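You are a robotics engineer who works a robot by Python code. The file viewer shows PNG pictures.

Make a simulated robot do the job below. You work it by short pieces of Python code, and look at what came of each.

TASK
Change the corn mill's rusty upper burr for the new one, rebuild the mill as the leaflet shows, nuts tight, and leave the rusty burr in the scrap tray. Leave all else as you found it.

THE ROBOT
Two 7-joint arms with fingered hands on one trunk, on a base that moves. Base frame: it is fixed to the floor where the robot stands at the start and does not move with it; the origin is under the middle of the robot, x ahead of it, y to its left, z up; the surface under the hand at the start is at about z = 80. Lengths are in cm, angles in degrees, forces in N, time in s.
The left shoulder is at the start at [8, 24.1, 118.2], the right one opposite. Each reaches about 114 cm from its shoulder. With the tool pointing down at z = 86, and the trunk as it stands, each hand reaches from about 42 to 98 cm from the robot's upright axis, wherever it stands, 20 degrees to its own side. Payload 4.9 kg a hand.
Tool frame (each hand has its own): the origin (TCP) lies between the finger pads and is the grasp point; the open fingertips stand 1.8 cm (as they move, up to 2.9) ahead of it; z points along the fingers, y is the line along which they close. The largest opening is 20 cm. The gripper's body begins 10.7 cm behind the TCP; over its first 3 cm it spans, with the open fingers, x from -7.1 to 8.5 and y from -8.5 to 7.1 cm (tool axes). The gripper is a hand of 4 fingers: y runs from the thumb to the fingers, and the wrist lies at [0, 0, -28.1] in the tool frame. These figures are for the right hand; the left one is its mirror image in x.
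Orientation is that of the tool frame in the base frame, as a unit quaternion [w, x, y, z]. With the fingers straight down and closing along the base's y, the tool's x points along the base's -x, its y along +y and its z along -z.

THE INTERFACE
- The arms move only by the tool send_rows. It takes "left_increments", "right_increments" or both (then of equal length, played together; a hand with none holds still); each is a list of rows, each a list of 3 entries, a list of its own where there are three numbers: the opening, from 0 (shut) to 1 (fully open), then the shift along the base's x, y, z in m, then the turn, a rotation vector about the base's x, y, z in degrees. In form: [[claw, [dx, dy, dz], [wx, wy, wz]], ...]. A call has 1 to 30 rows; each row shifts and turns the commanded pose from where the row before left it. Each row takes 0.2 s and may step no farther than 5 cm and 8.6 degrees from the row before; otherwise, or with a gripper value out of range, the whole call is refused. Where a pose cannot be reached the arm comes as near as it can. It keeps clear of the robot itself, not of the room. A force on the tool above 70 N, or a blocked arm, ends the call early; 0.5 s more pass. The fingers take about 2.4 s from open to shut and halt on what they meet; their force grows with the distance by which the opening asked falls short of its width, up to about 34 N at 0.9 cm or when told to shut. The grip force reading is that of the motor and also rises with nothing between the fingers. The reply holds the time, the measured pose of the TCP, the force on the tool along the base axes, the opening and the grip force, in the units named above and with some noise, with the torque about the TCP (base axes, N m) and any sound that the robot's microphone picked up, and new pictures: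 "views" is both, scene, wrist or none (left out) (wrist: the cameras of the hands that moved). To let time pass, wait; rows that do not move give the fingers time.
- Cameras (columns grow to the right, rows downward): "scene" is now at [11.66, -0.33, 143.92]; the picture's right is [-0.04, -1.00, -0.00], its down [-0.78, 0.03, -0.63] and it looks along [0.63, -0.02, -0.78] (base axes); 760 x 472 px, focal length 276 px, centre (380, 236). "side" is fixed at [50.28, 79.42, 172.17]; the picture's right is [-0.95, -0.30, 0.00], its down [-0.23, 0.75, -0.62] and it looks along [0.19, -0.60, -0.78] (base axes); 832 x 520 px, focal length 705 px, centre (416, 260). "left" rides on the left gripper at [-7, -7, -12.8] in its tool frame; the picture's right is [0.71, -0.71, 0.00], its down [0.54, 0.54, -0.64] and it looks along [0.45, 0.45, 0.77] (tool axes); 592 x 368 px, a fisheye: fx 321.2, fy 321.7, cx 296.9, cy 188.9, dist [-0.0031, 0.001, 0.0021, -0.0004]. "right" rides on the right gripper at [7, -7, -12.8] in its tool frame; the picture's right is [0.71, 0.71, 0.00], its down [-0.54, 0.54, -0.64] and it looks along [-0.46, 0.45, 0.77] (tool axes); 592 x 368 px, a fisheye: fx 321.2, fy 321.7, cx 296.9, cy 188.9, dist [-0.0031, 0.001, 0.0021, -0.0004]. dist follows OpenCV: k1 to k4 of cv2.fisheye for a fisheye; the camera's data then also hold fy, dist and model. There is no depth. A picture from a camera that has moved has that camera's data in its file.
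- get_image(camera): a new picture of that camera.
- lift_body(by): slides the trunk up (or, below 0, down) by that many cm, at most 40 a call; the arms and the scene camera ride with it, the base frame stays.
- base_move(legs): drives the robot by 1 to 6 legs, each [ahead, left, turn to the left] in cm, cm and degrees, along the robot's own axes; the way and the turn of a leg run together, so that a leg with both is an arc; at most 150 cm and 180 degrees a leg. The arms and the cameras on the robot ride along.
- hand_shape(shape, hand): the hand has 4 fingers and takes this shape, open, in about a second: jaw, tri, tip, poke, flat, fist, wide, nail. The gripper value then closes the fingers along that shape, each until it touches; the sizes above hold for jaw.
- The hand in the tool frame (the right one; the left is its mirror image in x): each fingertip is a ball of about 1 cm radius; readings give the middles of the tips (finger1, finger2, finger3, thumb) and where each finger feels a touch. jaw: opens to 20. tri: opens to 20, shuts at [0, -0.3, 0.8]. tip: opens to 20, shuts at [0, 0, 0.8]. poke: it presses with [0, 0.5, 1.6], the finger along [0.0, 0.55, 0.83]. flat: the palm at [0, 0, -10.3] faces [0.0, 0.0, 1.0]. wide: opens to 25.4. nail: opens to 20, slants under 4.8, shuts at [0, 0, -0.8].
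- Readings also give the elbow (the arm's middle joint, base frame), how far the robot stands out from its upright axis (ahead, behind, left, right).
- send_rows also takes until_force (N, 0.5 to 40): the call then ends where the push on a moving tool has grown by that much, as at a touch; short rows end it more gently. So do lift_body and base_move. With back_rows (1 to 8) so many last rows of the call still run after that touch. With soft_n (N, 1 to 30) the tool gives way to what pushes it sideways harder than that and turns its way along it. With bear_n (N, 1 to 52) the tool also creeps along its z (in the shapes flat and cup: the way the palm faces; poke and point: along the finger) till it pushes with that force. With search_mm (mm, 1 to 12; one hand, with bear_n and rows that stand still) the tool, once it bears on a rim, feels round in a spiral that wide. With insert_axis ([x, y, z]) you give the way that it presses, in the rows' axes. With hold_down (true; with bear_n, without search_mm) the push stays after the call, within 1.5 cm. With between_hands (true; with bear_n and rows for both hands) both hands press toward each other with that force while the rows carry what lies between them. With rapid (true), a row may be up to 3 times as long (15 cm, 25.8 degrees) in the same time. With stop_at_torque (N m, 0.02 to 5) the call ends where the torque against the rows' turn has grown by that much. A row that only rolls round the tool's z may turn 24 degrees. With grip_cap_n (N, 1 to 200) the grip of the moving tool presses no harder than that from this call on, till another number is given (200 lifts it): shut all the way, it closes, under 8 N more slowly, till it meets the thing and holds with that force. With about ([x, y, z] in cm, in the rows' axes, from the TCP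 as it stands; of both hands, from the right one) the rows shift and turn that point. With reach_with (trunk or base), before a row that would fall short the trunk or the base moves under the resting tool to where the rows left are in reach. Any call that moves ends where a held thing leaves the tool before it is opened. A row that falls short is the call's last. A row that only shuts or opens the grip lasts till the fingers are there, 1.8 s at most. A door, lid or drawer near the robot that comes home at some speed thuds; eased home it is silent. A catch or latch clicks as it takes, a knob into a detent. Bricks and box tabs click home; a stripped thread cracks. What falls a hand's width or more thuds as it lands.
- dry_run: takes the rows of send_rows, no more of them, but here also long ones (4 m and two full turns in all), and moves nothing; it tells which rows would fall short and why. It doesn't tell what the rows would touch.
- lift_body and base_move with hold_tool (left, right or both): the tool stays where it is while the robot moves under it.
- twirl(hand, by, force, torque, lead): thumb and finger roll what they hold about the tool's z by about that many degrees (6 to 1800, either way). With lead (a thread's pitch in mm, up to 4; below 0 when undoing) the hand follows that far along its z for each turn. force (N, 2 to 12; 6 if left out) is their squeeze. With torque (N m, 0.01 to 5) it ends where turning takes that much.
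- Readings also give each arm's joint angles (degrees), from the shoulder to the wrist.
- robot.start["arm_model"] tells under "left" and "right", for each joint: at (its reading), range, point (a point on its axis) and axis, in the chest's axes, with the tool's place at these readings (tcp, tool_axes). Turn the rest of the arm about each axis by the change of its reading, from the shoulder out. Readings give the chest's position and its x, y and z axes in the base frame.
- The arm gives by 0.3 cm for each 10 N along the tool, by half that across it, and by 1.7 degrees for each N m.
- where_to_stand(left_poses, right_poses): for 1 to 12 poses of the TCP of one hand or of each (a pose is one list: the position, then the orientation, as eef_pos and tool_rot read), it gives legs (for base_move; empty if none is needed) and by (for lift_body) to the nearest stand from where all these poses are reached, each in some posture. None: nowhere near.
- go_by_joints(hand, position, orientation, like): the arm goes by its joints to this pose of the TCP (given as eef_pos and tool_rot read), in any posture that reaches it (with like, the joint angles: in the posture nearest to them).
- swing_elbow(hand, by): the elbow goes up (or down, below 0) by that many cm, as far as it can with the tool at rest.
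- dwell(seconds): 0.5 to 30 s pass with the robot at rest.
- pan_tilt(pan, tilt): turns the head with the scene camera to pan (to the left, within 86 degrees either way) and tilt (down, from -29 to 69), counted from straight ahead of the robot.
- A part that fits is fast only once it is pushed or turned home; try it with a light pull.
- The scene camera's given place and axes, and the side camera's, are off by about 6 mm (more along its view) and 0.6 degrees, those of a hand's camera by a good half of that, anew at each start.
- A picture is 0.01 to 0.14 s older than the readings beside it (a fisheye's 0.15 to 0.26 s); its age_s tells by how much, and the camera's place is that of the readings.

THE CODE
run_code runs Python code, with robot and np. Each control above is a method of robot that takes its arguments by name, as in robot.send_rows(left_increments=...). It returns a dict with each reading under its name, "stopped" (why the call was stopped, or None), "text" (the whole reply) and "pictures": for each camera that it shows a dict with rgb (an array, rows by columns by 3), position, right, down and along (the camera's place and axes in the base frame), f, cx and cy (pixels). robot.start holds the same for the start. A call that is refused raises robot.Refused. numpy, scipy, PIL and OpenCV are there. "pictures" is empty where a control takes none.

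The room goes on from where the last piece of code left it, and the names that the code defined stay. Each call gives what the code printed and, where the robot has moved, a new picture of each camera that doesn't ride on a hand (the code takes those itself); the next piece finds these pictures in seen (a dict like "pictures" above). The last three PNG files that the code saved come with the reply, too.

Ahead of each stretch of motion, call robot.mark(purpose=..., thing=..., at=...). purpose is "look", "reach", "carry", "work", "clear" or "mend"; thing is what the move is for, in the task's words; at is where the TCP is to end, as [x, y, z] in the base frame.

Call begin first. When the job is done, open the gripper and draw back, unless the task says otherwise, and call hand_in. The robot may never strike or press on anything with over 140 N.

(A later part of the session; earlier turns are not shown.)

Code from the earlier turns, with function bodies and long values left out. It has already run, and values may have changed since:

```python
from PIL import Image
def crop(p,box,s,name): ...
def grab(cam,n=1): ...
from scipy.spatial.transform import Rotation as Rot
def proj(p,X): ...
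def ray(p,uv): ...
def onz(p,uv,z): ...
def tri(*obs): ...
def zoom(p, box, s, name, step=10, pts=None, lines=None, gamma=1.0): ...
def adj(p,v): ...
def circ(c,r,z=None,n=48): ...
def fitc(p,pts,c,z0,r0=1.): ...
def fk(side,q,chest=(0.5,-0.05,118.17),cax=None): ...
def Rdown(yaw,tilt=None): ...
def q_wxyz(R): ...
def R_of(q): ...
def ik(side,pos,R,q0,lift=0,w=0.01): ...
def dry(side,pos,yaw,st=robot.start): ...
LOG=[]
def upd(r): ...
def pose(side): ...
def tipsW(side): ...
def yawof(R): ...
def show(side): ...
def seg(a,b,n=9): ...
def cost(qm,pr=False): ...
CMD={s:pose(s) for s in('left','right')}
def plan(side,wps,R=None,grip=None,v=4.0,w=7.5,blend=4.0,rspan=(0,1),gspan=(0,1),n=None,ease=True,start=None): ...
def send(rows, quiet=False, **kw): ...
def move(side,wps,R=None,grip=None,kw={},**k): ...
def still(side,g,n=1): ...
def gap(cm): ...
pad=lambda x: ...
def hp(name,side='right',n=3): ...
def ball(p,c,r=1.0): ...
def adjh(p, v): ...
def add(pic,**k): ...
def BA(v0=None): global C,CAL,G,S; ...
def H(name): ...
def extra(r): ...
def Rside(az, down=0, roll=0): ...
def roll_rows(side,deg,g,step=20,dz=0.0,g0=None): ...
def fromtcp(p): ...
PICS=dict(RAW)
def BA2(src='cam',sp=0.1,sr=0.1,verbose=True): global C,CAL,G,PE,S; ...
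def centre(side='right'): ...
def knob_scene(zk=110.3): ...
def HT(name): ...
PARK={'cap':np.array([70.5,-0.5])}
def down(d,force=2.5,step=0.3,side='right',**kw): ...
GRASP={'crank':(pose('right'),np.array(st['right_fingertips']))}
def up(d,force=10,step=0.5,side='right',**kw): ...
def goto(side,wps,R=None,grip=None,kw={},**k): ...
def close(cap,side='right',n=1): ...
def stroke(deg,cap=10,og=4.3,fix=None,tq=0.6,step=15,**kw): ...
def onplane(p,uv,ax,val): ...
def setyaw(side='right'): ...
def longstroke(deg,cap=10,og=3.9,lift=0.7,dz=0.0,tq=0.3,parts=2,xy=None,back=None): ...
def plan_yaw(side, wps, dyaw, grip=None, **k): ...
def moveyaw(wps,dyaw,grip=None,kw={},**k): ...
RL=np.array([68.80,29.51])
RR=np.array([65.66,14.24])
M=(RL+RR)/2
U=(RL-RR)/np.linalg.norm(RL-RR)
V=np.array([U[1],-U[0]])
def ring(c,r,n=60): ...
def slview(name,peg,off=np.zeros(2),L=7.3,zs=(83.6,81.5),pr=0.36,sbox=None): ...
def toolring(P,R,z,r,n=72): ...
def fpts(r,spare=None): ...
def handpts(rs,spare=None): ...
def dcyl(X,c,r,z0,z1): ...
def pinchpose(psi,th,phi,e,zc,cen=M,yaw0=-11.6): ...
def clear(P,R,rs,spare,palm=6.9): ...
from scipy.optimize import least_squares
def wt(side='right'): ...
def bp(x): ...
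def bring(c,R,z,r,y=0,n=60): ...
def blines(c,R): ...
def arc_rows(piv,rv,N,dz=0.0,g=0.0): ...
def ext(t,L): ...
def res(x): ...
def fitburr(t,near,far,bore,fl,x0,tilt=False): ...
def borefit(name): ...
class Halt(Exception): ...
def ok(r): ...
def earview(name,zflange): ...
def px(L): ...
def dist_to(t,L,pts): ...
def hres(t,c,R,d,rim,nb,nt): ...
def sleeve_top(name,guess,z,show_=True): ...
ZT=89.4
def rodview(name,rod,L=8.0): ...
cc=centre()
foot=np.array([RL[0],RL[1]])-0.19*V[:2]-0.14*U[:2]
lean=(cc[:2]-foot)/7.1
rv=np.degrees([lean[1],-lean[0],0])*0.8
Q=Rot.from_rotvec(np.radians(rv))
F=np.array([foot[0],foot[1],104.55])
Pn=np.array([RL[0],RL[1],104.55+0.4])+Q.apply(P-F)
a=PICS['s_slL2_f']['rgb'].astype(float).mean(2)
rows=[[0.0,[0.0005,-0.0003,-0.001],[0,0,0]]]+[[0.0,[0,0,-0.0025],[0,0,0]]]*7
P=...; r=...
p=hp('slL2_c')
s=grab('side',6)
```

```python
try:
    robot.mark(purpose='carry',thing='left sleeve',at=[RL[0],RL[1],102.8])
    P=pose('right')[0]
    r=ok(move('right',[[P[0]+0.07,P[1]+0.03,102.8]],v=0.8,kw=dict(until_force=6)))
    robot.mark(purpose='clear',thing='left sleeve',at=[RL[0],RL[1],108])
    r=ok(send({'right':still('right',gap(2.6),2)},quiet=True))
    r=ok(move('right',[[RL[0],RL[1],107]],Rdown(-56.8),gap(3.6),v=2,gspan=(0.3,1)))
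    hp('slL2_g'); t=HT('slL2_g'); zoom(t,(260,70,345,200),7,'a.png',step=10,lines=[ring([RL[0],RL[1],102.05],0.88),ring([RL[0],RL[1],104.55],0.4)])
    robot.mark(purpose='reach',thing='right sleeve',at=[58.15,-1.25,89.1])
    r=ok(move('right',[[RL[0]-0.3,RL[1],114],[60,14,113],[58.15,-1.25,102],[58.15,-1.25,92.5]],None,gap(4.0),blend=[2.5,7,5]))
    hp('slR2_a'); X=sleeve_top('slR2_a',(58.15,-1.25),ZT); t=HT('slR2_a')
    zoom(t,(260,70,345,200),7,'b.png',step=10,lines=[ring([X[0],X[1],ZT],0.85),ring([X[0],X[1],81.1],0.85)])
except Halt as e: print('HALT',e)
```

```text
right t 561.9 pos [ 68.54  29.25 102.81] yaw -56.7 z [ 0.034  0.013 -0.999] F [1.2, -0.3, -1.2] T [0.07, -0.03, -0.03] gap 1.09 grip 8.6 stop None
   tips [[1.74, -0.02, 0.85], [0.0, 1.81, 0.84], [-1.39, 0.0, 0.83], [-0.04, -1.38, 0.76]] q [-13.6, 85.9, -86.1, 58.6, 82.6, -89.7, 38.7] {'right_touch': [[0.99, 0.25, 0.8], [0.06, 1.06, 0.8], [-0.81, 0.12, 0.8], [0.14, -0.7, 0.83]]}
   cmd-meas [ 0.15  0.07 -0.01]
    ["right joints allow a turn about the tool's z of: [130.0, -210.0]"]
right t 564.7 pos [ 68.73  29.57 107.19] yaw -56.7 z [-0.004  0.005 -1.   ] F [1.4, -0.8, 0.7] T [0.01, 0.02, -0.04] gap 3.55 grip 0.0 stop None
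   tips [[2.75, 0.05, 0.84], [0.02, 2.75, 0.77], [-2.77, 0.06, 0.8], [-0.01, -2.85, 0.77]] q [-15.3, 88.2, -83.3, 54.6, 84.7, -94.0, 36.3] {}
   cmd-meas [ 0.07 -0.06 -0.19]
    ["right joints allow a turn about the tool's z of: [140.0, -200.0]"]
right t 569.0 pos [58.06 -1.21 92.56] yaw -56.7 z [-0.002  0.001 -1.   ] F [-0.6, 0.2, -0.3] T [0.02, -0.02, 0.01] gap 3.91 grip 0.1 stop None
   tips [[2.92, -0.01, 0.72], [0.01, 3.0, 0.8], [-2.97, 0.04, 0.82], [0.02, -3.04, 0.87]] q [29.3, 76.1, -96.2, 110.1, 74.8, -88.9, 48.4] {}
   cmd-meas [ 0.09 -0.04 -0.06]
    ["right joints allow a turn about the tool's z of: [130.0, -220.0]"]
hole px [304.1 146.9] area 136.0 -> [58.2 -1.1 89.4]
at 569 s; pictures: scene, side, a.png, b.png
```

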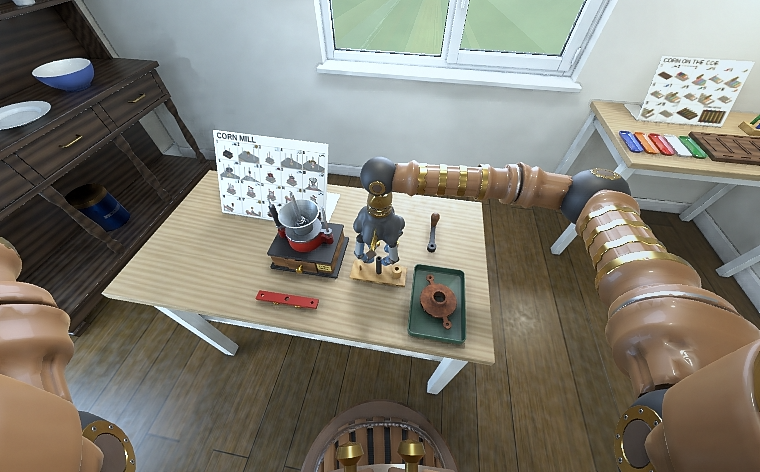

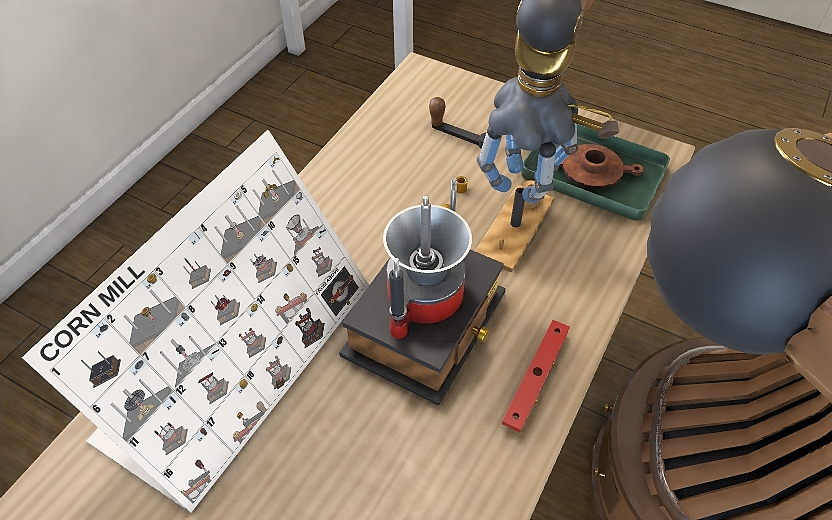

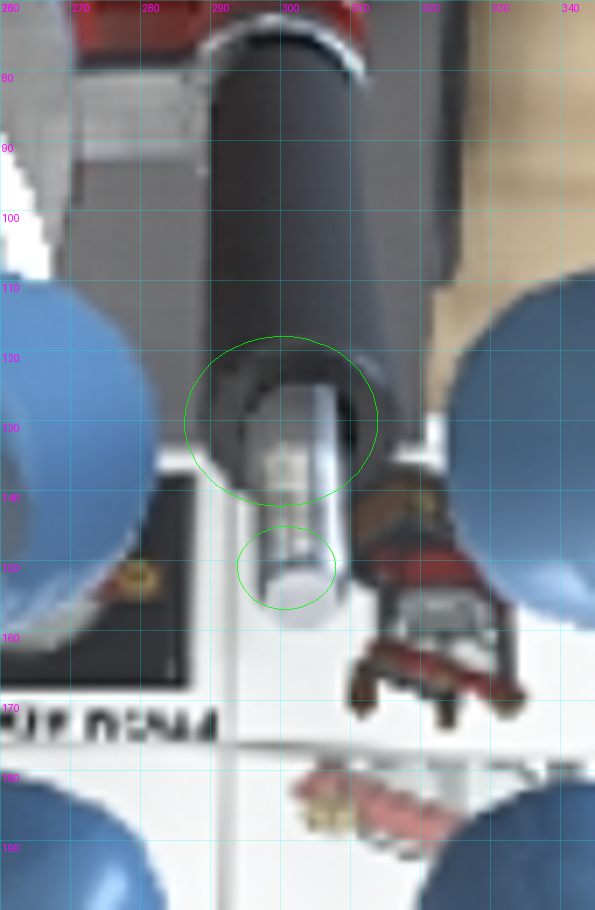

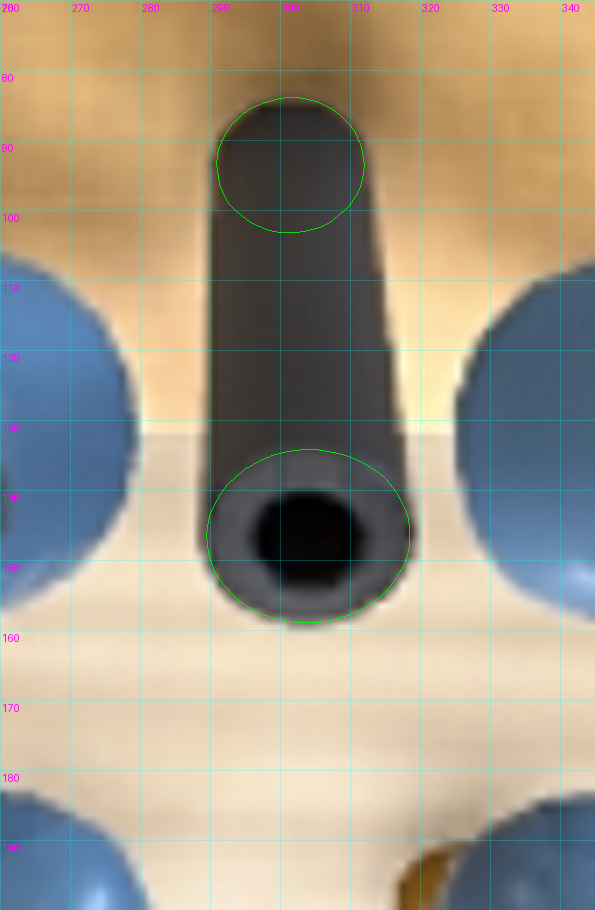

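```python
try:
    r=ok(goto('right',[[X[0],X[1],89.1]],None,gap(3.4),v=1.2,kw=dict(until_force=3)))
    r=ok(close(11,n=2)); centre(); assert all(LOG[-1].get('right_touch',[None])); Lr=pose('right')[0][2]-81.1; print('L',Lr)
    robot.mark(purpose='carry',thing='right sleeve',at=[RR[0],RR[1],102.8])
    P=CMD['right'][0]
    r=ok(move('right',[[P[0],P[1],92.5]],v=1.2,kw=dict(until_force=5,quiet=True)))
    r=ok(move('right',[[P[0],P[1],106],[63,9,115.5],[RR[0]-0.08,RR[1]-0.08,115.5],[RR[0]-0.08,RR[1]-0.08,104.55+Lr+0.55]],blend=[6,4,1.2],v=3.5))
    r=send({'right':still('right',0.0,1)})
except Halt as e: print('HALT',e)
rodview('slR2_b',RR,L=Lr)
```

```text
right t 571.1 pos [58.13 -1.07 89.09] yaw -56.7 z [-0.002  0.001 -1.   ] F [0.0, -0.4, 0.3] T [0.01, -0.03, 0.03] gap 3.46 grip 0.1 stop None
   tips [[2.75, 0.02, 0.8], [-0.01, 2.71, 0.85], [-2.67, 0.0, 0.84], [-0.04, -2.7, 0.79]] q [29.1, 73.7, -98.5, 108.2, 71.8, -87.2, 47.5] {}
   cmd-meas [ 0.07 -0.03  0.01]
    ["right joints allow a turn about the tool's z of: [140.0, -220.0]"]
right t 572.7 pos [58.13 -1.08 89.05] yaw -56.7 z [-0.002  0.001 -1.   ] F [0.4, 0.0, 0.7] T [0.01, 0.03, 0.03] gap 1.1 grip 7.8 stop None
   tips [[1.68, 0.12, 0.77], [-0.06, 1.71, 0.82], [-1.54, -0.1, 0.82], [-0.07, -1.4, 0.81]] q [29.1, 73.7, -98.5, 108.2, 71.7, -87.2, 47.5] {'right_touch': [[0.87, 0.25, 0.81], [-0.14, 0.99, 0.78], [-0.75, -0.13, 0.77], [0.11, -0.84, 0.85]]}
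   cmd-meas [ 0.07 -0.02  0.05]
    ["right joints allow a turn about the tool's z of: [140.0, -220.0]"]
   centre tool [0.06 0.15] r 1.59 world [58.22 -0.94 88.24]
L 7.950000000000003
right t 577.6 pos [ 65.68  14.14 112.96] yaw -56.7 z [-0.002  0.001 -1.   ] F [-0.6, -0.7, -1.1] T [-0.03, 0.01, 0.0] gap 1.06 grip 11.4 stop None
   tips [[1.63, -0.04, 0.84], [-0.03, 1.67, 0.79], [-1.39, 0.06, 0.79], [-0.07, -1.4, 0.81]] q [6.8, 90.9, -81.0, 85.1, 90.0, -98.9, 45.1] {'right_touch': [[1.0, 0.1, 0.79], [-0.01, 1.01, 0.81], [-0.78, -0.07, 0.79], [0.08, -0.72, 0.76]]}
   cmd-meas [-0.1   0.02  0.09]
    ["right joints allow a turn about the tool's z of: [120.0, -210.0]"]
right t 577.8 pos [ 65.67  14.17 112.96] yaw -56.7 z [-0.002  0.001 -1.   ] F [-0.1, -0.2, -1.4] T [-0.01, 0.01, 0.0] gap 1.06 grip 10.4 stop None
   tips [[1.63, -0.04, 0.84], [-0.03, 1.67, 0.79], [-1.39, 0.06, 0.79], [-0.07, -1.4, 0.81]] q [6.8, 90.9, -81.0, 85.2, 90.0, -98.9, 45.1] {'right_touch': [[1.05, 0.12, 0.78], [-0.04, 0.97, 0.75], [-0.78, -0.06, 0.8], [0.1, -0.72, 0.8]]}
   cmd-meas [-0.09 -0.01  0.09]
    ["right joints allow a turn about the tool's z of: [120.0, -210.0]"]
   centre tool [0.12 0.13] r 1.53 world [ 65.71  14.35 112.15]
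pred foot ring hand [289.  313.8  98.9 121.2] side [447.5 460.7 174.3 183.6] rod top side [[454.  181.4]] rod hand [[299.7, 71.3], [300.3, 85.7], [300.9, 99.3]]
at 578 s; pictures: scene, side, a.png
```

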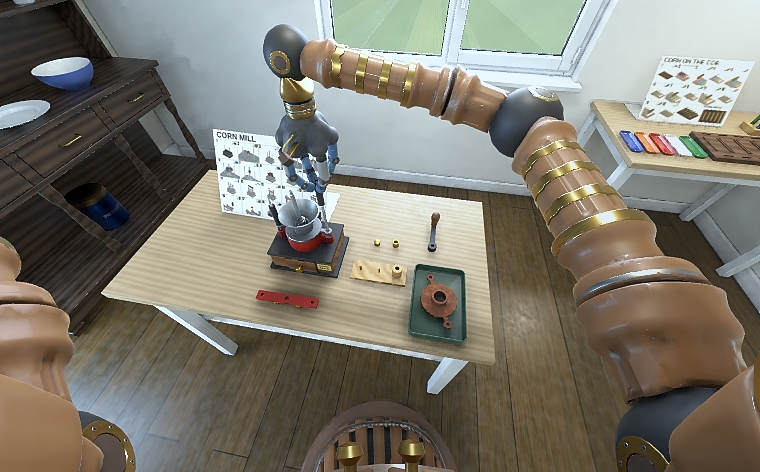

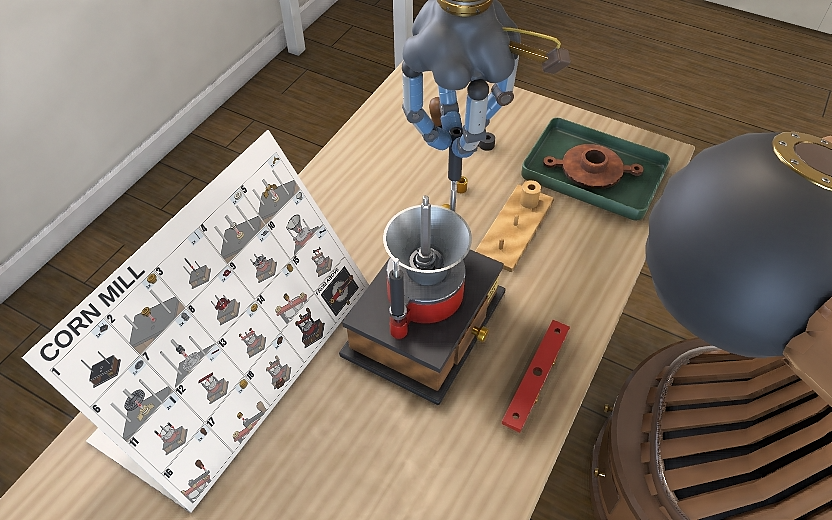

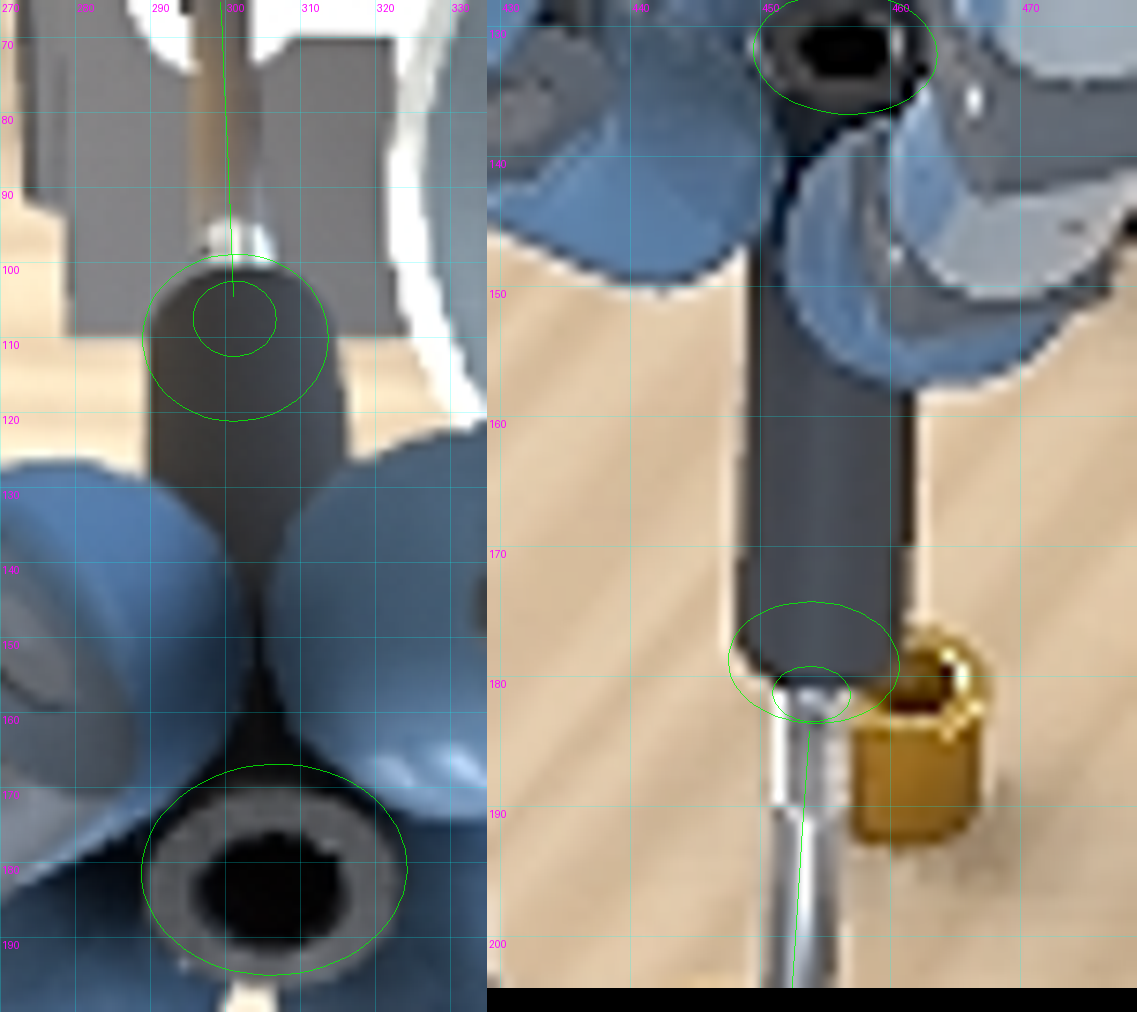

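```python
try:
    r=ok(down(1.75,force=3,step=0.25))
    P=CMD['right'][0]
    r=ok(move('right',[[P[0]+0.03,P[1],102.9]],v=1.5,kw=dict(until_force=6)))
    robot.mark(purpose='clear',thing='right sleeve',at=[RR[0],RR[1],108])
    r=ok(send({'right':still('right',gap(2.6),2)},quiet=True))
    r=ok(move('right',[[RR[0],RR[1],107]],Rdown(-56.8),gap(3.6),v=2,gspan=(0.3,1)))
except Halt as e: print('HALT',e)
hp('slR2_g'); t=HT('slR2_g'); A=zoom(t,(260,70,345,200),7,None,step=10,lines=[ring([RR[0],RR[1],102.05],0.88),ring([RR[0],RR[1],104.55],0.4)])
B=zoom(HT('slR_above'),(260,70,345,200),7,None,step=10,lines=[ring([RR[0],RR[1],102.05],0.88),ring([RR[0],RR[1],104.55],0.4)])
im=Image.new('RGB',(A.width*2,A.height)); im.paste(A,(0,0)); im.paste(B,(A.width,0)); im.save('a.png')
print(PARK.keys(),PARK['bridge'][0] if 'bridge' in PARK else None, GRASP.keys())
Image.fromarray(PICS['bridge_parked']['rgb']).resize((1184,736),Image.BICUBIC).save('b.png')
Image.fromarray(PICS['r49']['rgb']).resize((1184,736),Image.BICUBIC).save('c.png')
```

```text
right t 579.6 pos [ 65.65  14.09 111.26] yaw -56.7 z [-0.002  0.001 -1.   ] F [0.8, -0.2, -0.8] T [0.0, -0.01, 0.01] gap 1.07 grip 11.0 stop None
   tips [[1.59, -0.01, 0.76], [-0.03, 1.67, 0.79], [-1.39, 0.06, 0.79], [-0.07, -1.4, 0.81]] q [7.0, 89.6, -81.7, 85.5, 88.8, -98.1, 45.2] {'right_touch': [[0.91, 0.08, 0.84], [-0.06, 0.97, 0.79], [-0.81, -0.09, 0.82], [0.12, -0.73, 0.77]]}
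   cmd-meas [-0.07  0.07  0.04]
    ["right joints allow a turn about the tool's z of: [130.0, -210.0]"]
right t 583.6 pos [ 65.57  14.17 102.83] yaw -56.7 z [-0.002  0.001 -1.   ] F [-1.5, 0.3, -1.6] T [0.0, 0.05, -0.03] gap 1.07 grip 10.6 stop None
   tips [[1.59, -0.01, 0.76], [-0.03, 1.67, 0.79], [-1.61, -0.02, 0.78], [-0.07, -1.4, 0.81]] q [7.4, 84.5, -86.5, 85.9, 84.2, -93.0, 45.0] {'right_touch': [[0.85, 0.11, 0.78], [-0.12, 1.0, 0.76], [-0.84, -0.14, 0.8], [0.08, -0.68, 0.79]]}
   cmd-meas [ 0.04 -0.01  0.07]
    ["right joints allow a turn about the tool's z of: [130.0, -210.0]"]
right t 586.2 pos [ 65.75  14.28 106.98] yaw -56.7 z [-0.002  0.001 -1.   ] F [0.0, 0.3, 0.2] T [-0.04, 0.0, -0.01] gap 3.62 grip 0.1 stop None
   tips [[2.68, 0.01, 0.75], [0.06, 2.72, 0.81], [-2.79, 0.07, 0.78], [-0.03, -2.75, 0.79]] q [7.2, 87.3, -84.6, 85.8, 86.8, -95.0, 45.1] {}
   cmd-meas [-0.09 -0.04  0.02]
    ["right joints allow a turn about the tool's z of: [130.0, -210.0]"]
dict_keys(['cap', 'crank', 'bush', 'nutR', 'nutL', 'bridge', 'hopper', 'slR', 'slL']) [48.96 26.4  82.94] dict_keys(['crank', 'bush', 'nutR', 'bridge', 'hopper', 'slR', 'slL', 'burr', 'new'])
at 586 s; pictures: scene, side, a.png, b.png, c.png
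```

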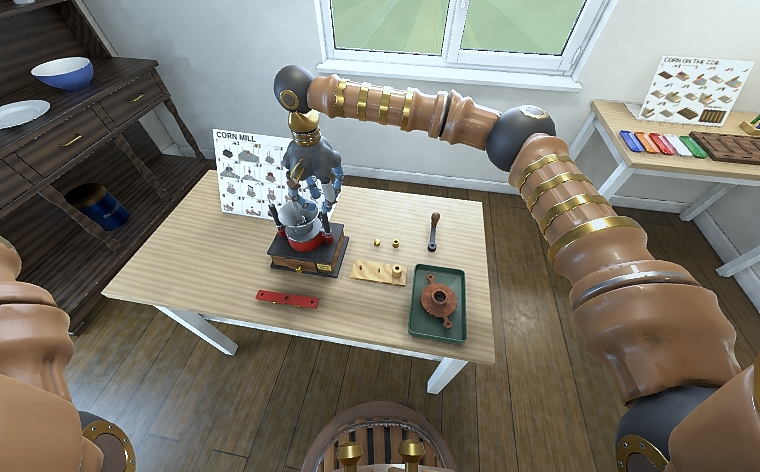

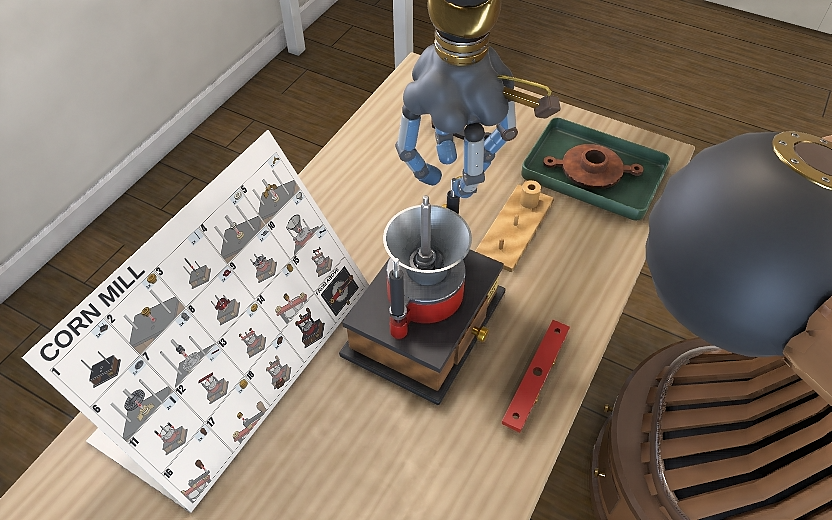

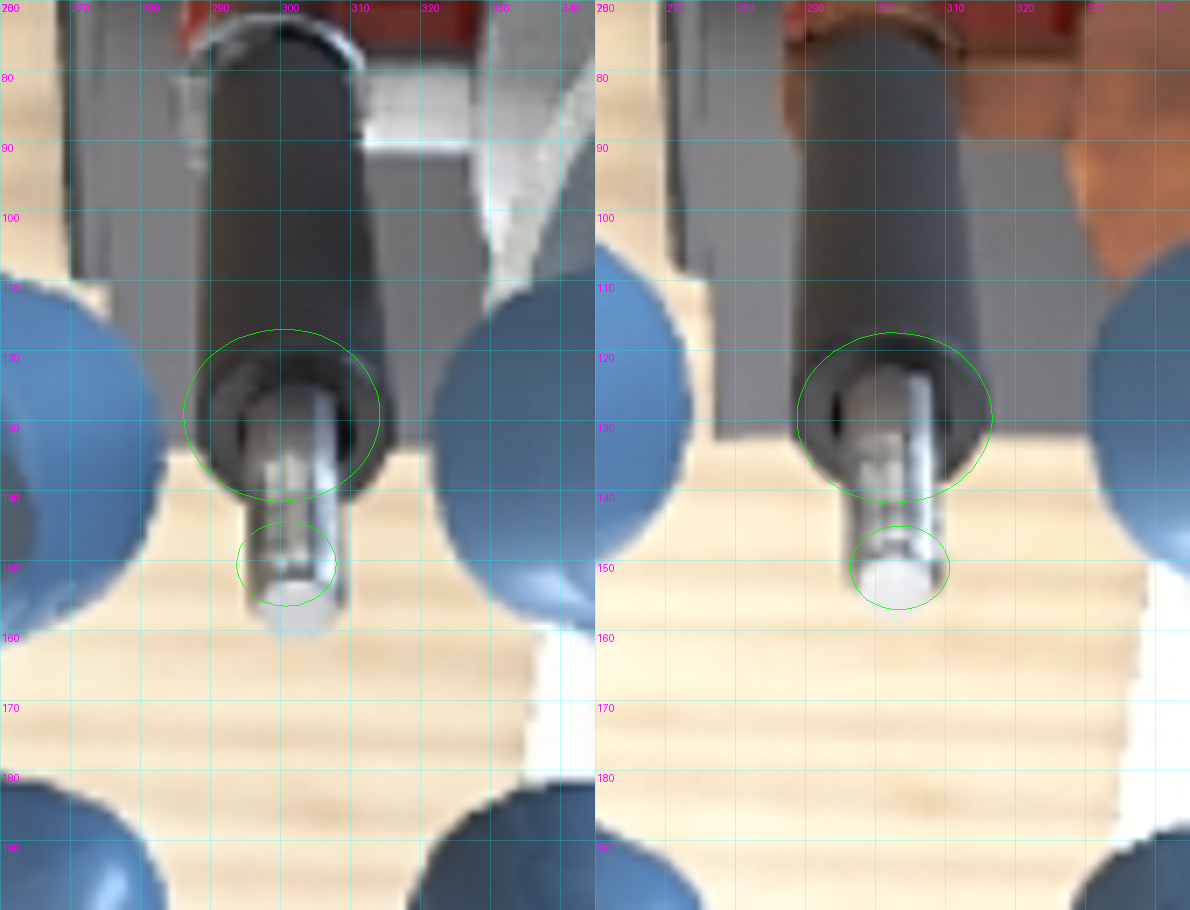

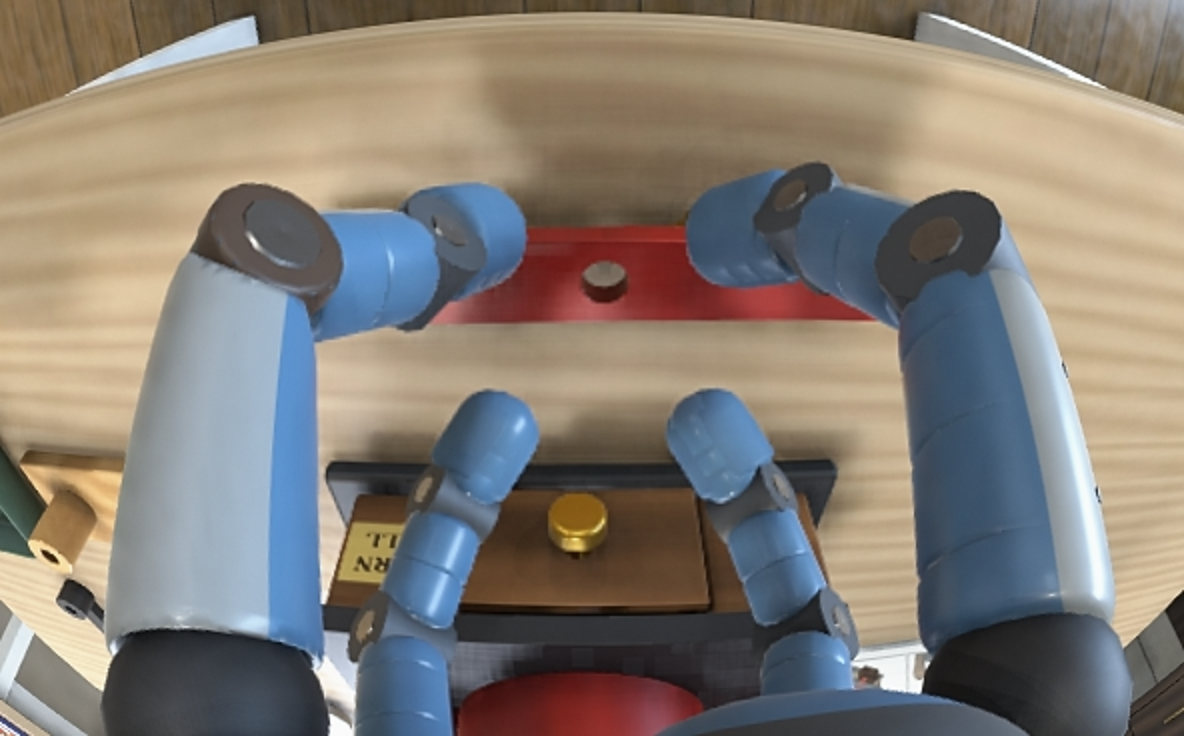

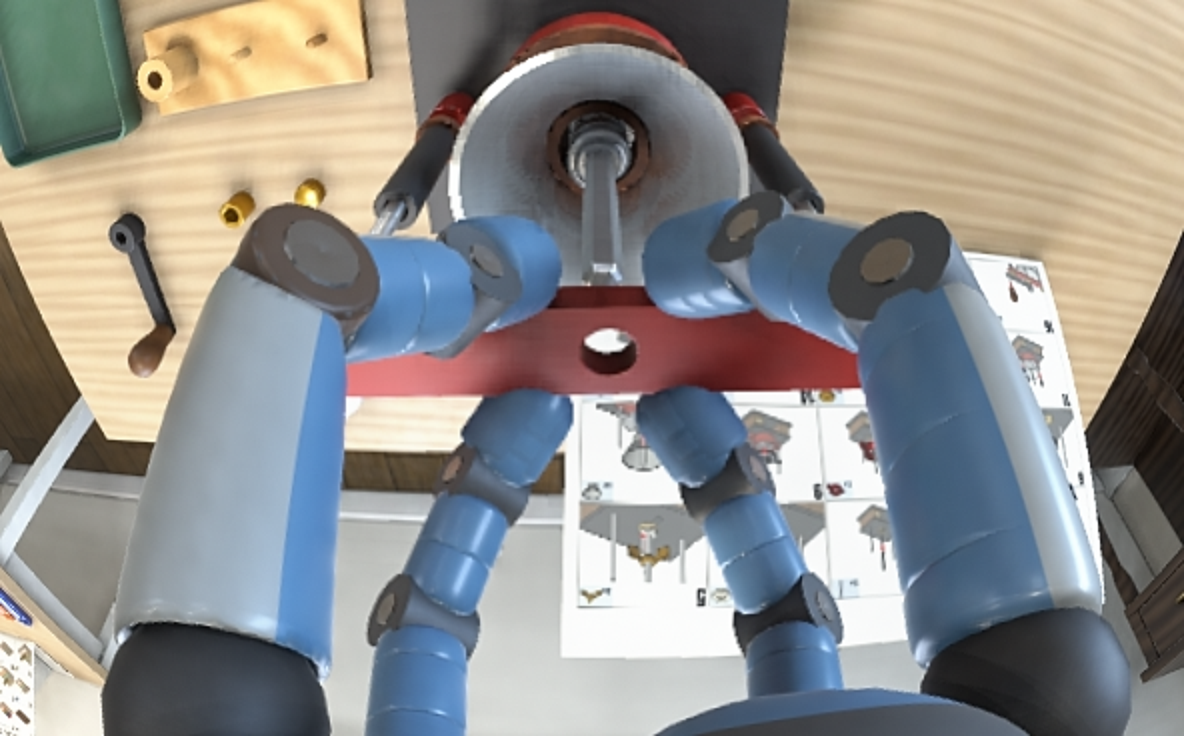

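```python
PBr=PARK['bridge'][0]
try:
    robot.mark(purpose='reach',thing='bridge',at=PBr.tolist())
    rows=plan('right',[[RR[0]-0.5,RR[1],112.5],[54,19,108],[PBr[0],PBr[1],96],[PBr[0],PBr[1],86]],Rdown(33.2),gap(6.2),blend=[2.5,6,5],rspan=(0.25,0.85),gspan=(0.3,0.8))
    print(len(rows),robot.dry_run(right_increments=rows)['text'][:60])
    r=ok(send({'right':rows}))
except Halt as e: print('HALT',e)
def brlines(c,yaw,ztop):
    R=Rot.from_euler('z',yaw-90,degrees=True); c=np.array([c[0],c[1],ztop])
    box=np.array([[-1.375,-9.4,0],[1.375,-9.4,0],[1.375,9.4,0],[-1.375,9.4,0],[-1.375,-9.4,0]]); box=np.concatenate([np.linspace(box[i],box[i+1],12) for i in range(4)])
    return [c+R.apply(box),bring(c,R,0,0.725),bring(c,R,0,0.5,7.8),bring(c,R,0,0.5,-7.8)]
hp('br_a'); t=HT('br_a'); zoom(t,(230,0,375,260),4.4,'a.png',step=10,lines=brlines(PBr,78.3,82.6))
```

```text
23 every row is in reach
right fingertips at the last pose, as 
right t 591.3 pos [49.08 26.27 86.05] yaw 33.1 z [-0.002  0.001 -1.   ] F [-0.3, -0.4, -0.7] T [-0.02, 0.01, -0.01] gap 6.21 grip 0.0 stop None
   tips [[4.0, 0.01, 0.84], [0.02, 3.93, 0.75], [-4.15, 0.0, 0.78], [0.02, -4.08, 0.79]] q [-7.0, 75.6, -99.1, 88.7, 75.6, -80.7, -25.3] {}
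   cmd-meas [-0.12  0.13 -0.05]
    ["right joints allow a turn about the tool's z of: [220.0, -140.0]"]
at 591 s; pictures: scene, side, a.png
```

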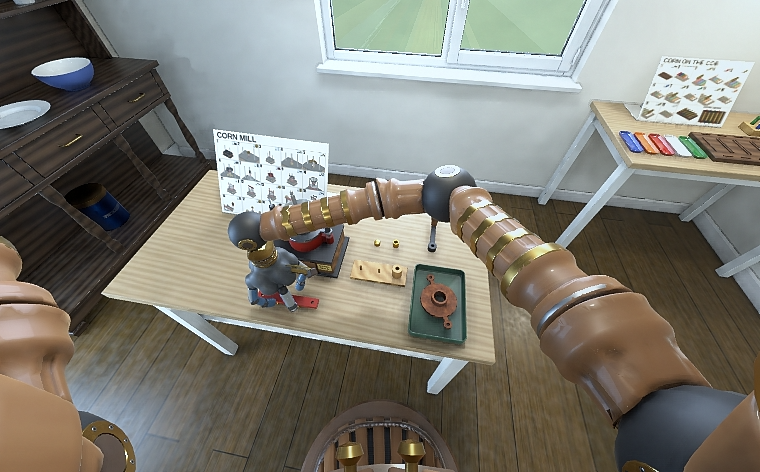

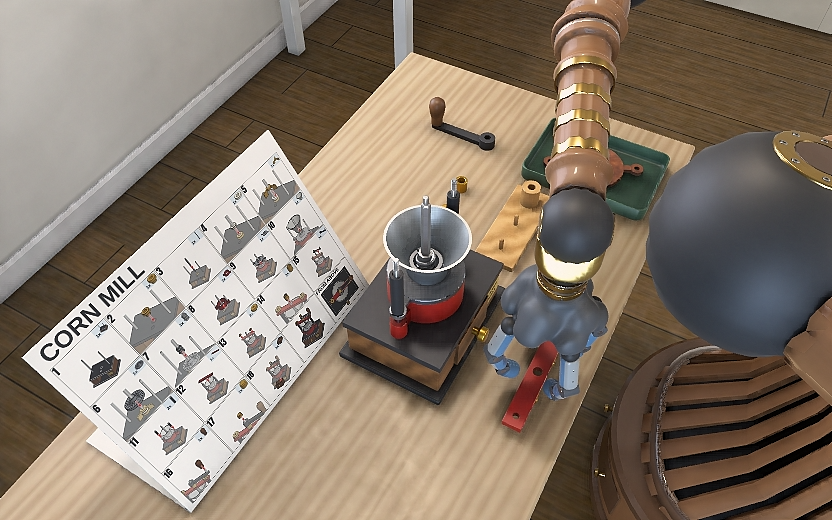

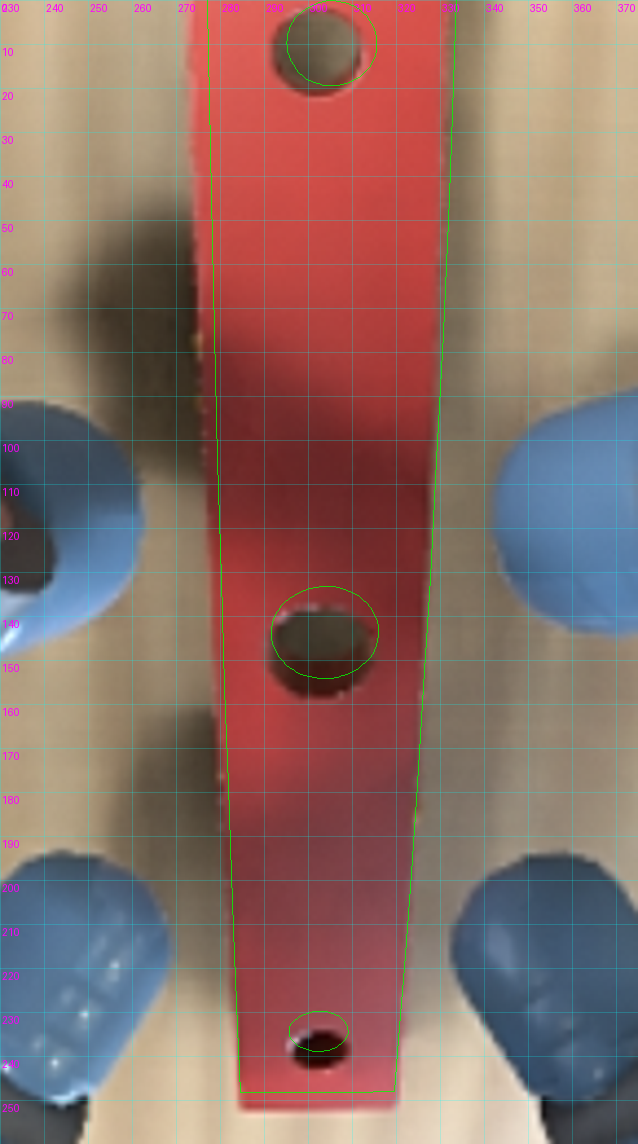

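```python
def fitbr(t,pts,x0):
    def res(x):
        R=Rot.from_euler('z',x[3]-90,degrees=True); return (proj(t,x[:3]+R.apply([[0,-7.8,0],[0,0,0],[0,7.8,0]]))-np.array(pts)).ravel()
    f=least_squares(res,x0); print(f.x.round(2),f.fun.round(1)); return f.x
xb=fitbr(t,[(301.8,11.8),(302.5,148),(302.5,238.3)],[49,26.4,82.6,78.3])
try:
    r=ok(goto('right',[[xb[0],xb[1],83.0]],Rdown(xb[3]-45),gap(5.8),v=1.0,kw=dict(until_force=3)))
    r=ok(close(16,n=2)); centre(); wt(); hp('br_b')
    assert all(LOG[-1].get('right_touch',[None]))
    robot.mark(purpose='carry',thing='bridge',at=[M[0],M[1],103.2])
    P=CMD['right'][0]; r=ok(move('right',[[P[0],P[1],85.5]],v=1.0))
except Halt as e: print('HALT',e)
hp('br_c'); t=HT('br_c'); P=pose('right')[0]; zoom(t,(230,0,375,290),4,'a.png',step=10,lines=brlines(P,yawof(pose('right')[1])+45,P[2]-0.3))
```

```text
[49.06 26.44 82.95 78.98] [ 0.   0.  -0.  -0.1  0.   0.1]
right t 593.1 pos [48.96 26.59 82.75] yaw 33.8 z [-0.005 -0.004 -1.   ] F [0.4, 0.0, -0.6] T [0.02, 0.0, -0.03] gap 5.93 grip 0.1 stop None
   tips [[3.84, -0.01, 0.8], [0.01, 3.87, 0.84], [-3.94, -0.03, 0.85], [0.03, -3.94, 0.82]] q [-7.8, 73.3, -100.1, 86.1, 73.8, -79.2, -26.8] {}
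   cmd-meas [ 0.1  -0.15  0.25]
    ["right joints allow a turn about the tool's z of: [240.0, -140.0]"]
right t 595.4 pos [48.97 26.59 82.77] yaw 33.8 z [-0.005 -0.004 -1.   ] F [0.1, 0.3, -0.5] T [-0.02, 0.02, -0.02] gap 4.12 grip 16.1 stop None
   tips [[2.76, 0.44, 0.66], [0.19, 2.83, 0.64], [-2.59, -0.2, 0.62], [0.03, -2.7, 0.77]] q [-7.8, 73.3, -100.1, 86.2, 73.8, -79.2, -26.7] {'right_touch': [[2.32, -0.08, 0.72], [-0.25, 2.22, 0.58], [-2.1, 0.27, 0.58], [0.46, -2.23, 0.69]]}
   cmd-meas [ 0.09 -0.15  0.23]
    ["right joints allow a turn about the tool's z of: [240.0, -140.0]"]
   centre tool [0.09 0.06] r 2.73 world [48.85 26.59 82.1 ]
tips [[46.43, 25.42, 82.13], [47.23, 28.83, 82.13], [51.23, 27.86, 82.13], [50.44, 24.33, 82.0]]
touch [[47.08, 25.23, 82.06], [47.94, 28.57, 82.19], [50.56, 27.98, 82.18], [49.83, 24.48, 82.08]]
right t 597.4 pos [48.88 26.52 85.36] yaw 33.8 z [-0.005 -0.004 -1.   ] F [-0.4, 0.0, -3.8] T [0.0, 0.02, 0.0] gap 4.12 grip 16.0 stop None
   tips [[2.71, 0.22, 0.71], [0.19, 2.83, 0.64], [-2.61, -0.23, 0.6], [-0.08, -2.79, 0.66]] q [-7.5, 75.3, -99.2, 87.9, 75.5, -80.5, -26.0] {'right_touch': [[2.31, -0.24, 0.72], [-0.18, 2.37, 0.62], [-2.13, 0.25, 0.71], [0.49, -2.28, 0.68]]}
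   cmd-meas [ 0.18 -0.08  0.14]
    ["right joints allow a turn about the tool's z of: [220.0, -140.0]"]
at 597 s; pictures: scene, side, a.png
```

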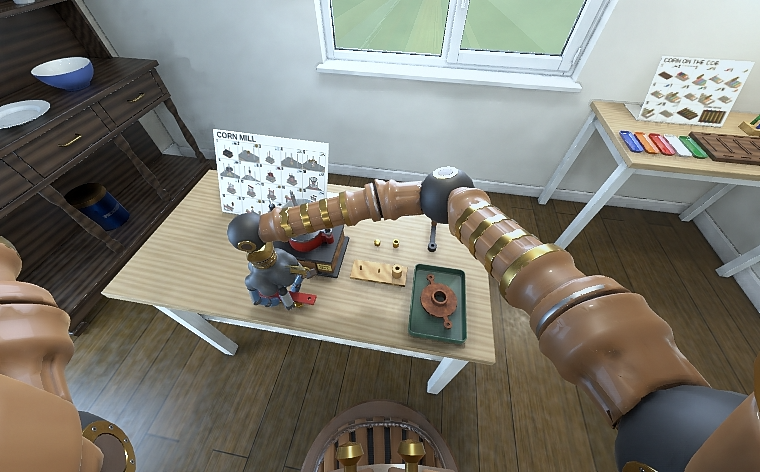

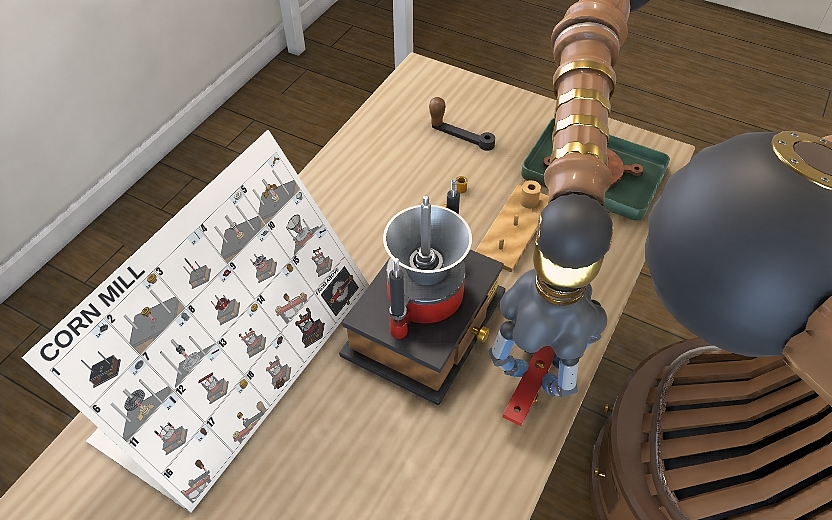

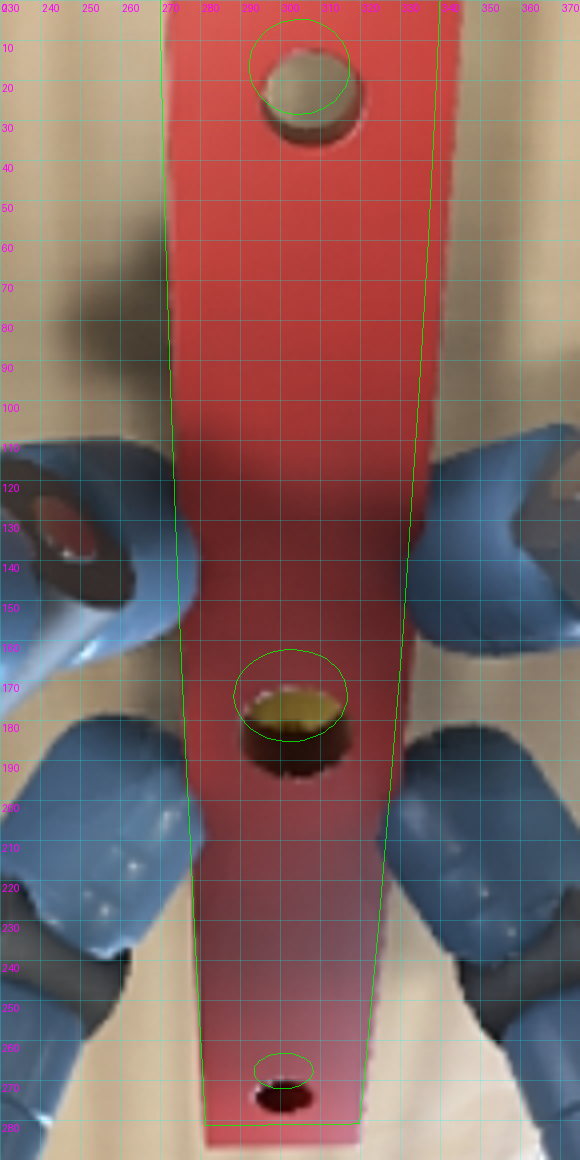

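```python
def fitbr6(t,pts,edges,x0):
    def mk(x): return x[:3],Rot.from_euler('z',x[3]-90,degrees=True)*Rot.from_euler('x',x[4],degrees=True)
    def res(x):
        c,R=mk(x); return np.r_[(proj(t,c+R.apply([[0,-7.8,0],[0,0,0],[0,7.8,0]]))-np.array(pts)).ravel()]
    f=least_squares(res,list(x0)+[0]); print(f.x.round(2),f.fun.round(1)); return mk(f.x)
P,R=pose('right'); xb=fitbr(t,[(308,24),(304,183),(301,274)],[49,26.4,85.5,78.8]); print('offset',(xb[:3]-P).round(2),'yaw rel',xb[3]-yawof(R)-45)
cb,Rb=fitbr6(t,[(308,24),(304,183),(301,274)],None,xb)
BOFF=R.inv().apply(xb[:3]-P); BYAW=xb[3]-yawof(R)
A=zoom(HT('br_b'),(260,0,350,290),3.5,None,step=10); B=zoom(t,(260,0,350,290),3.5,None,step=10)
s=grab('side',8); PICS['s_br_c']=s; sa=adj(s,CAL[:6]); Cc=zoom(sa,(412,185,442,225),20,None,step=5,lines=[ring([M[0],M[1],108.9],0.35)])
im=Image.new('RGB',(A.width*2+Cc.width,A.height)); im.paste(A,(0,0)); im.paste(B,(A.width,0)); im.paste(Cc,(2*A.width,0)); im.save('a.png')
t2=HT('slR2_g'); t3=HT('hop2_f'); zoom(t3,(280,180,340,250),12,'b.png',step=5,lines=[ring([M[0],M[1],108.9],0.35)])
```

```text
[48.87 26.78 85.43 78.43] [ 0.   0.2 -0.1 -0.5  0.   0.4]
offset [-0.01  0.26  0.07] yaw rel -0.3915792869468646
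[48.87 26.74 85.52 78.46 -0.7 ] [ 0.   0.  -0.1 -0.   0.1  0. ]
at 597 s; pictures: a.png, b.png
```

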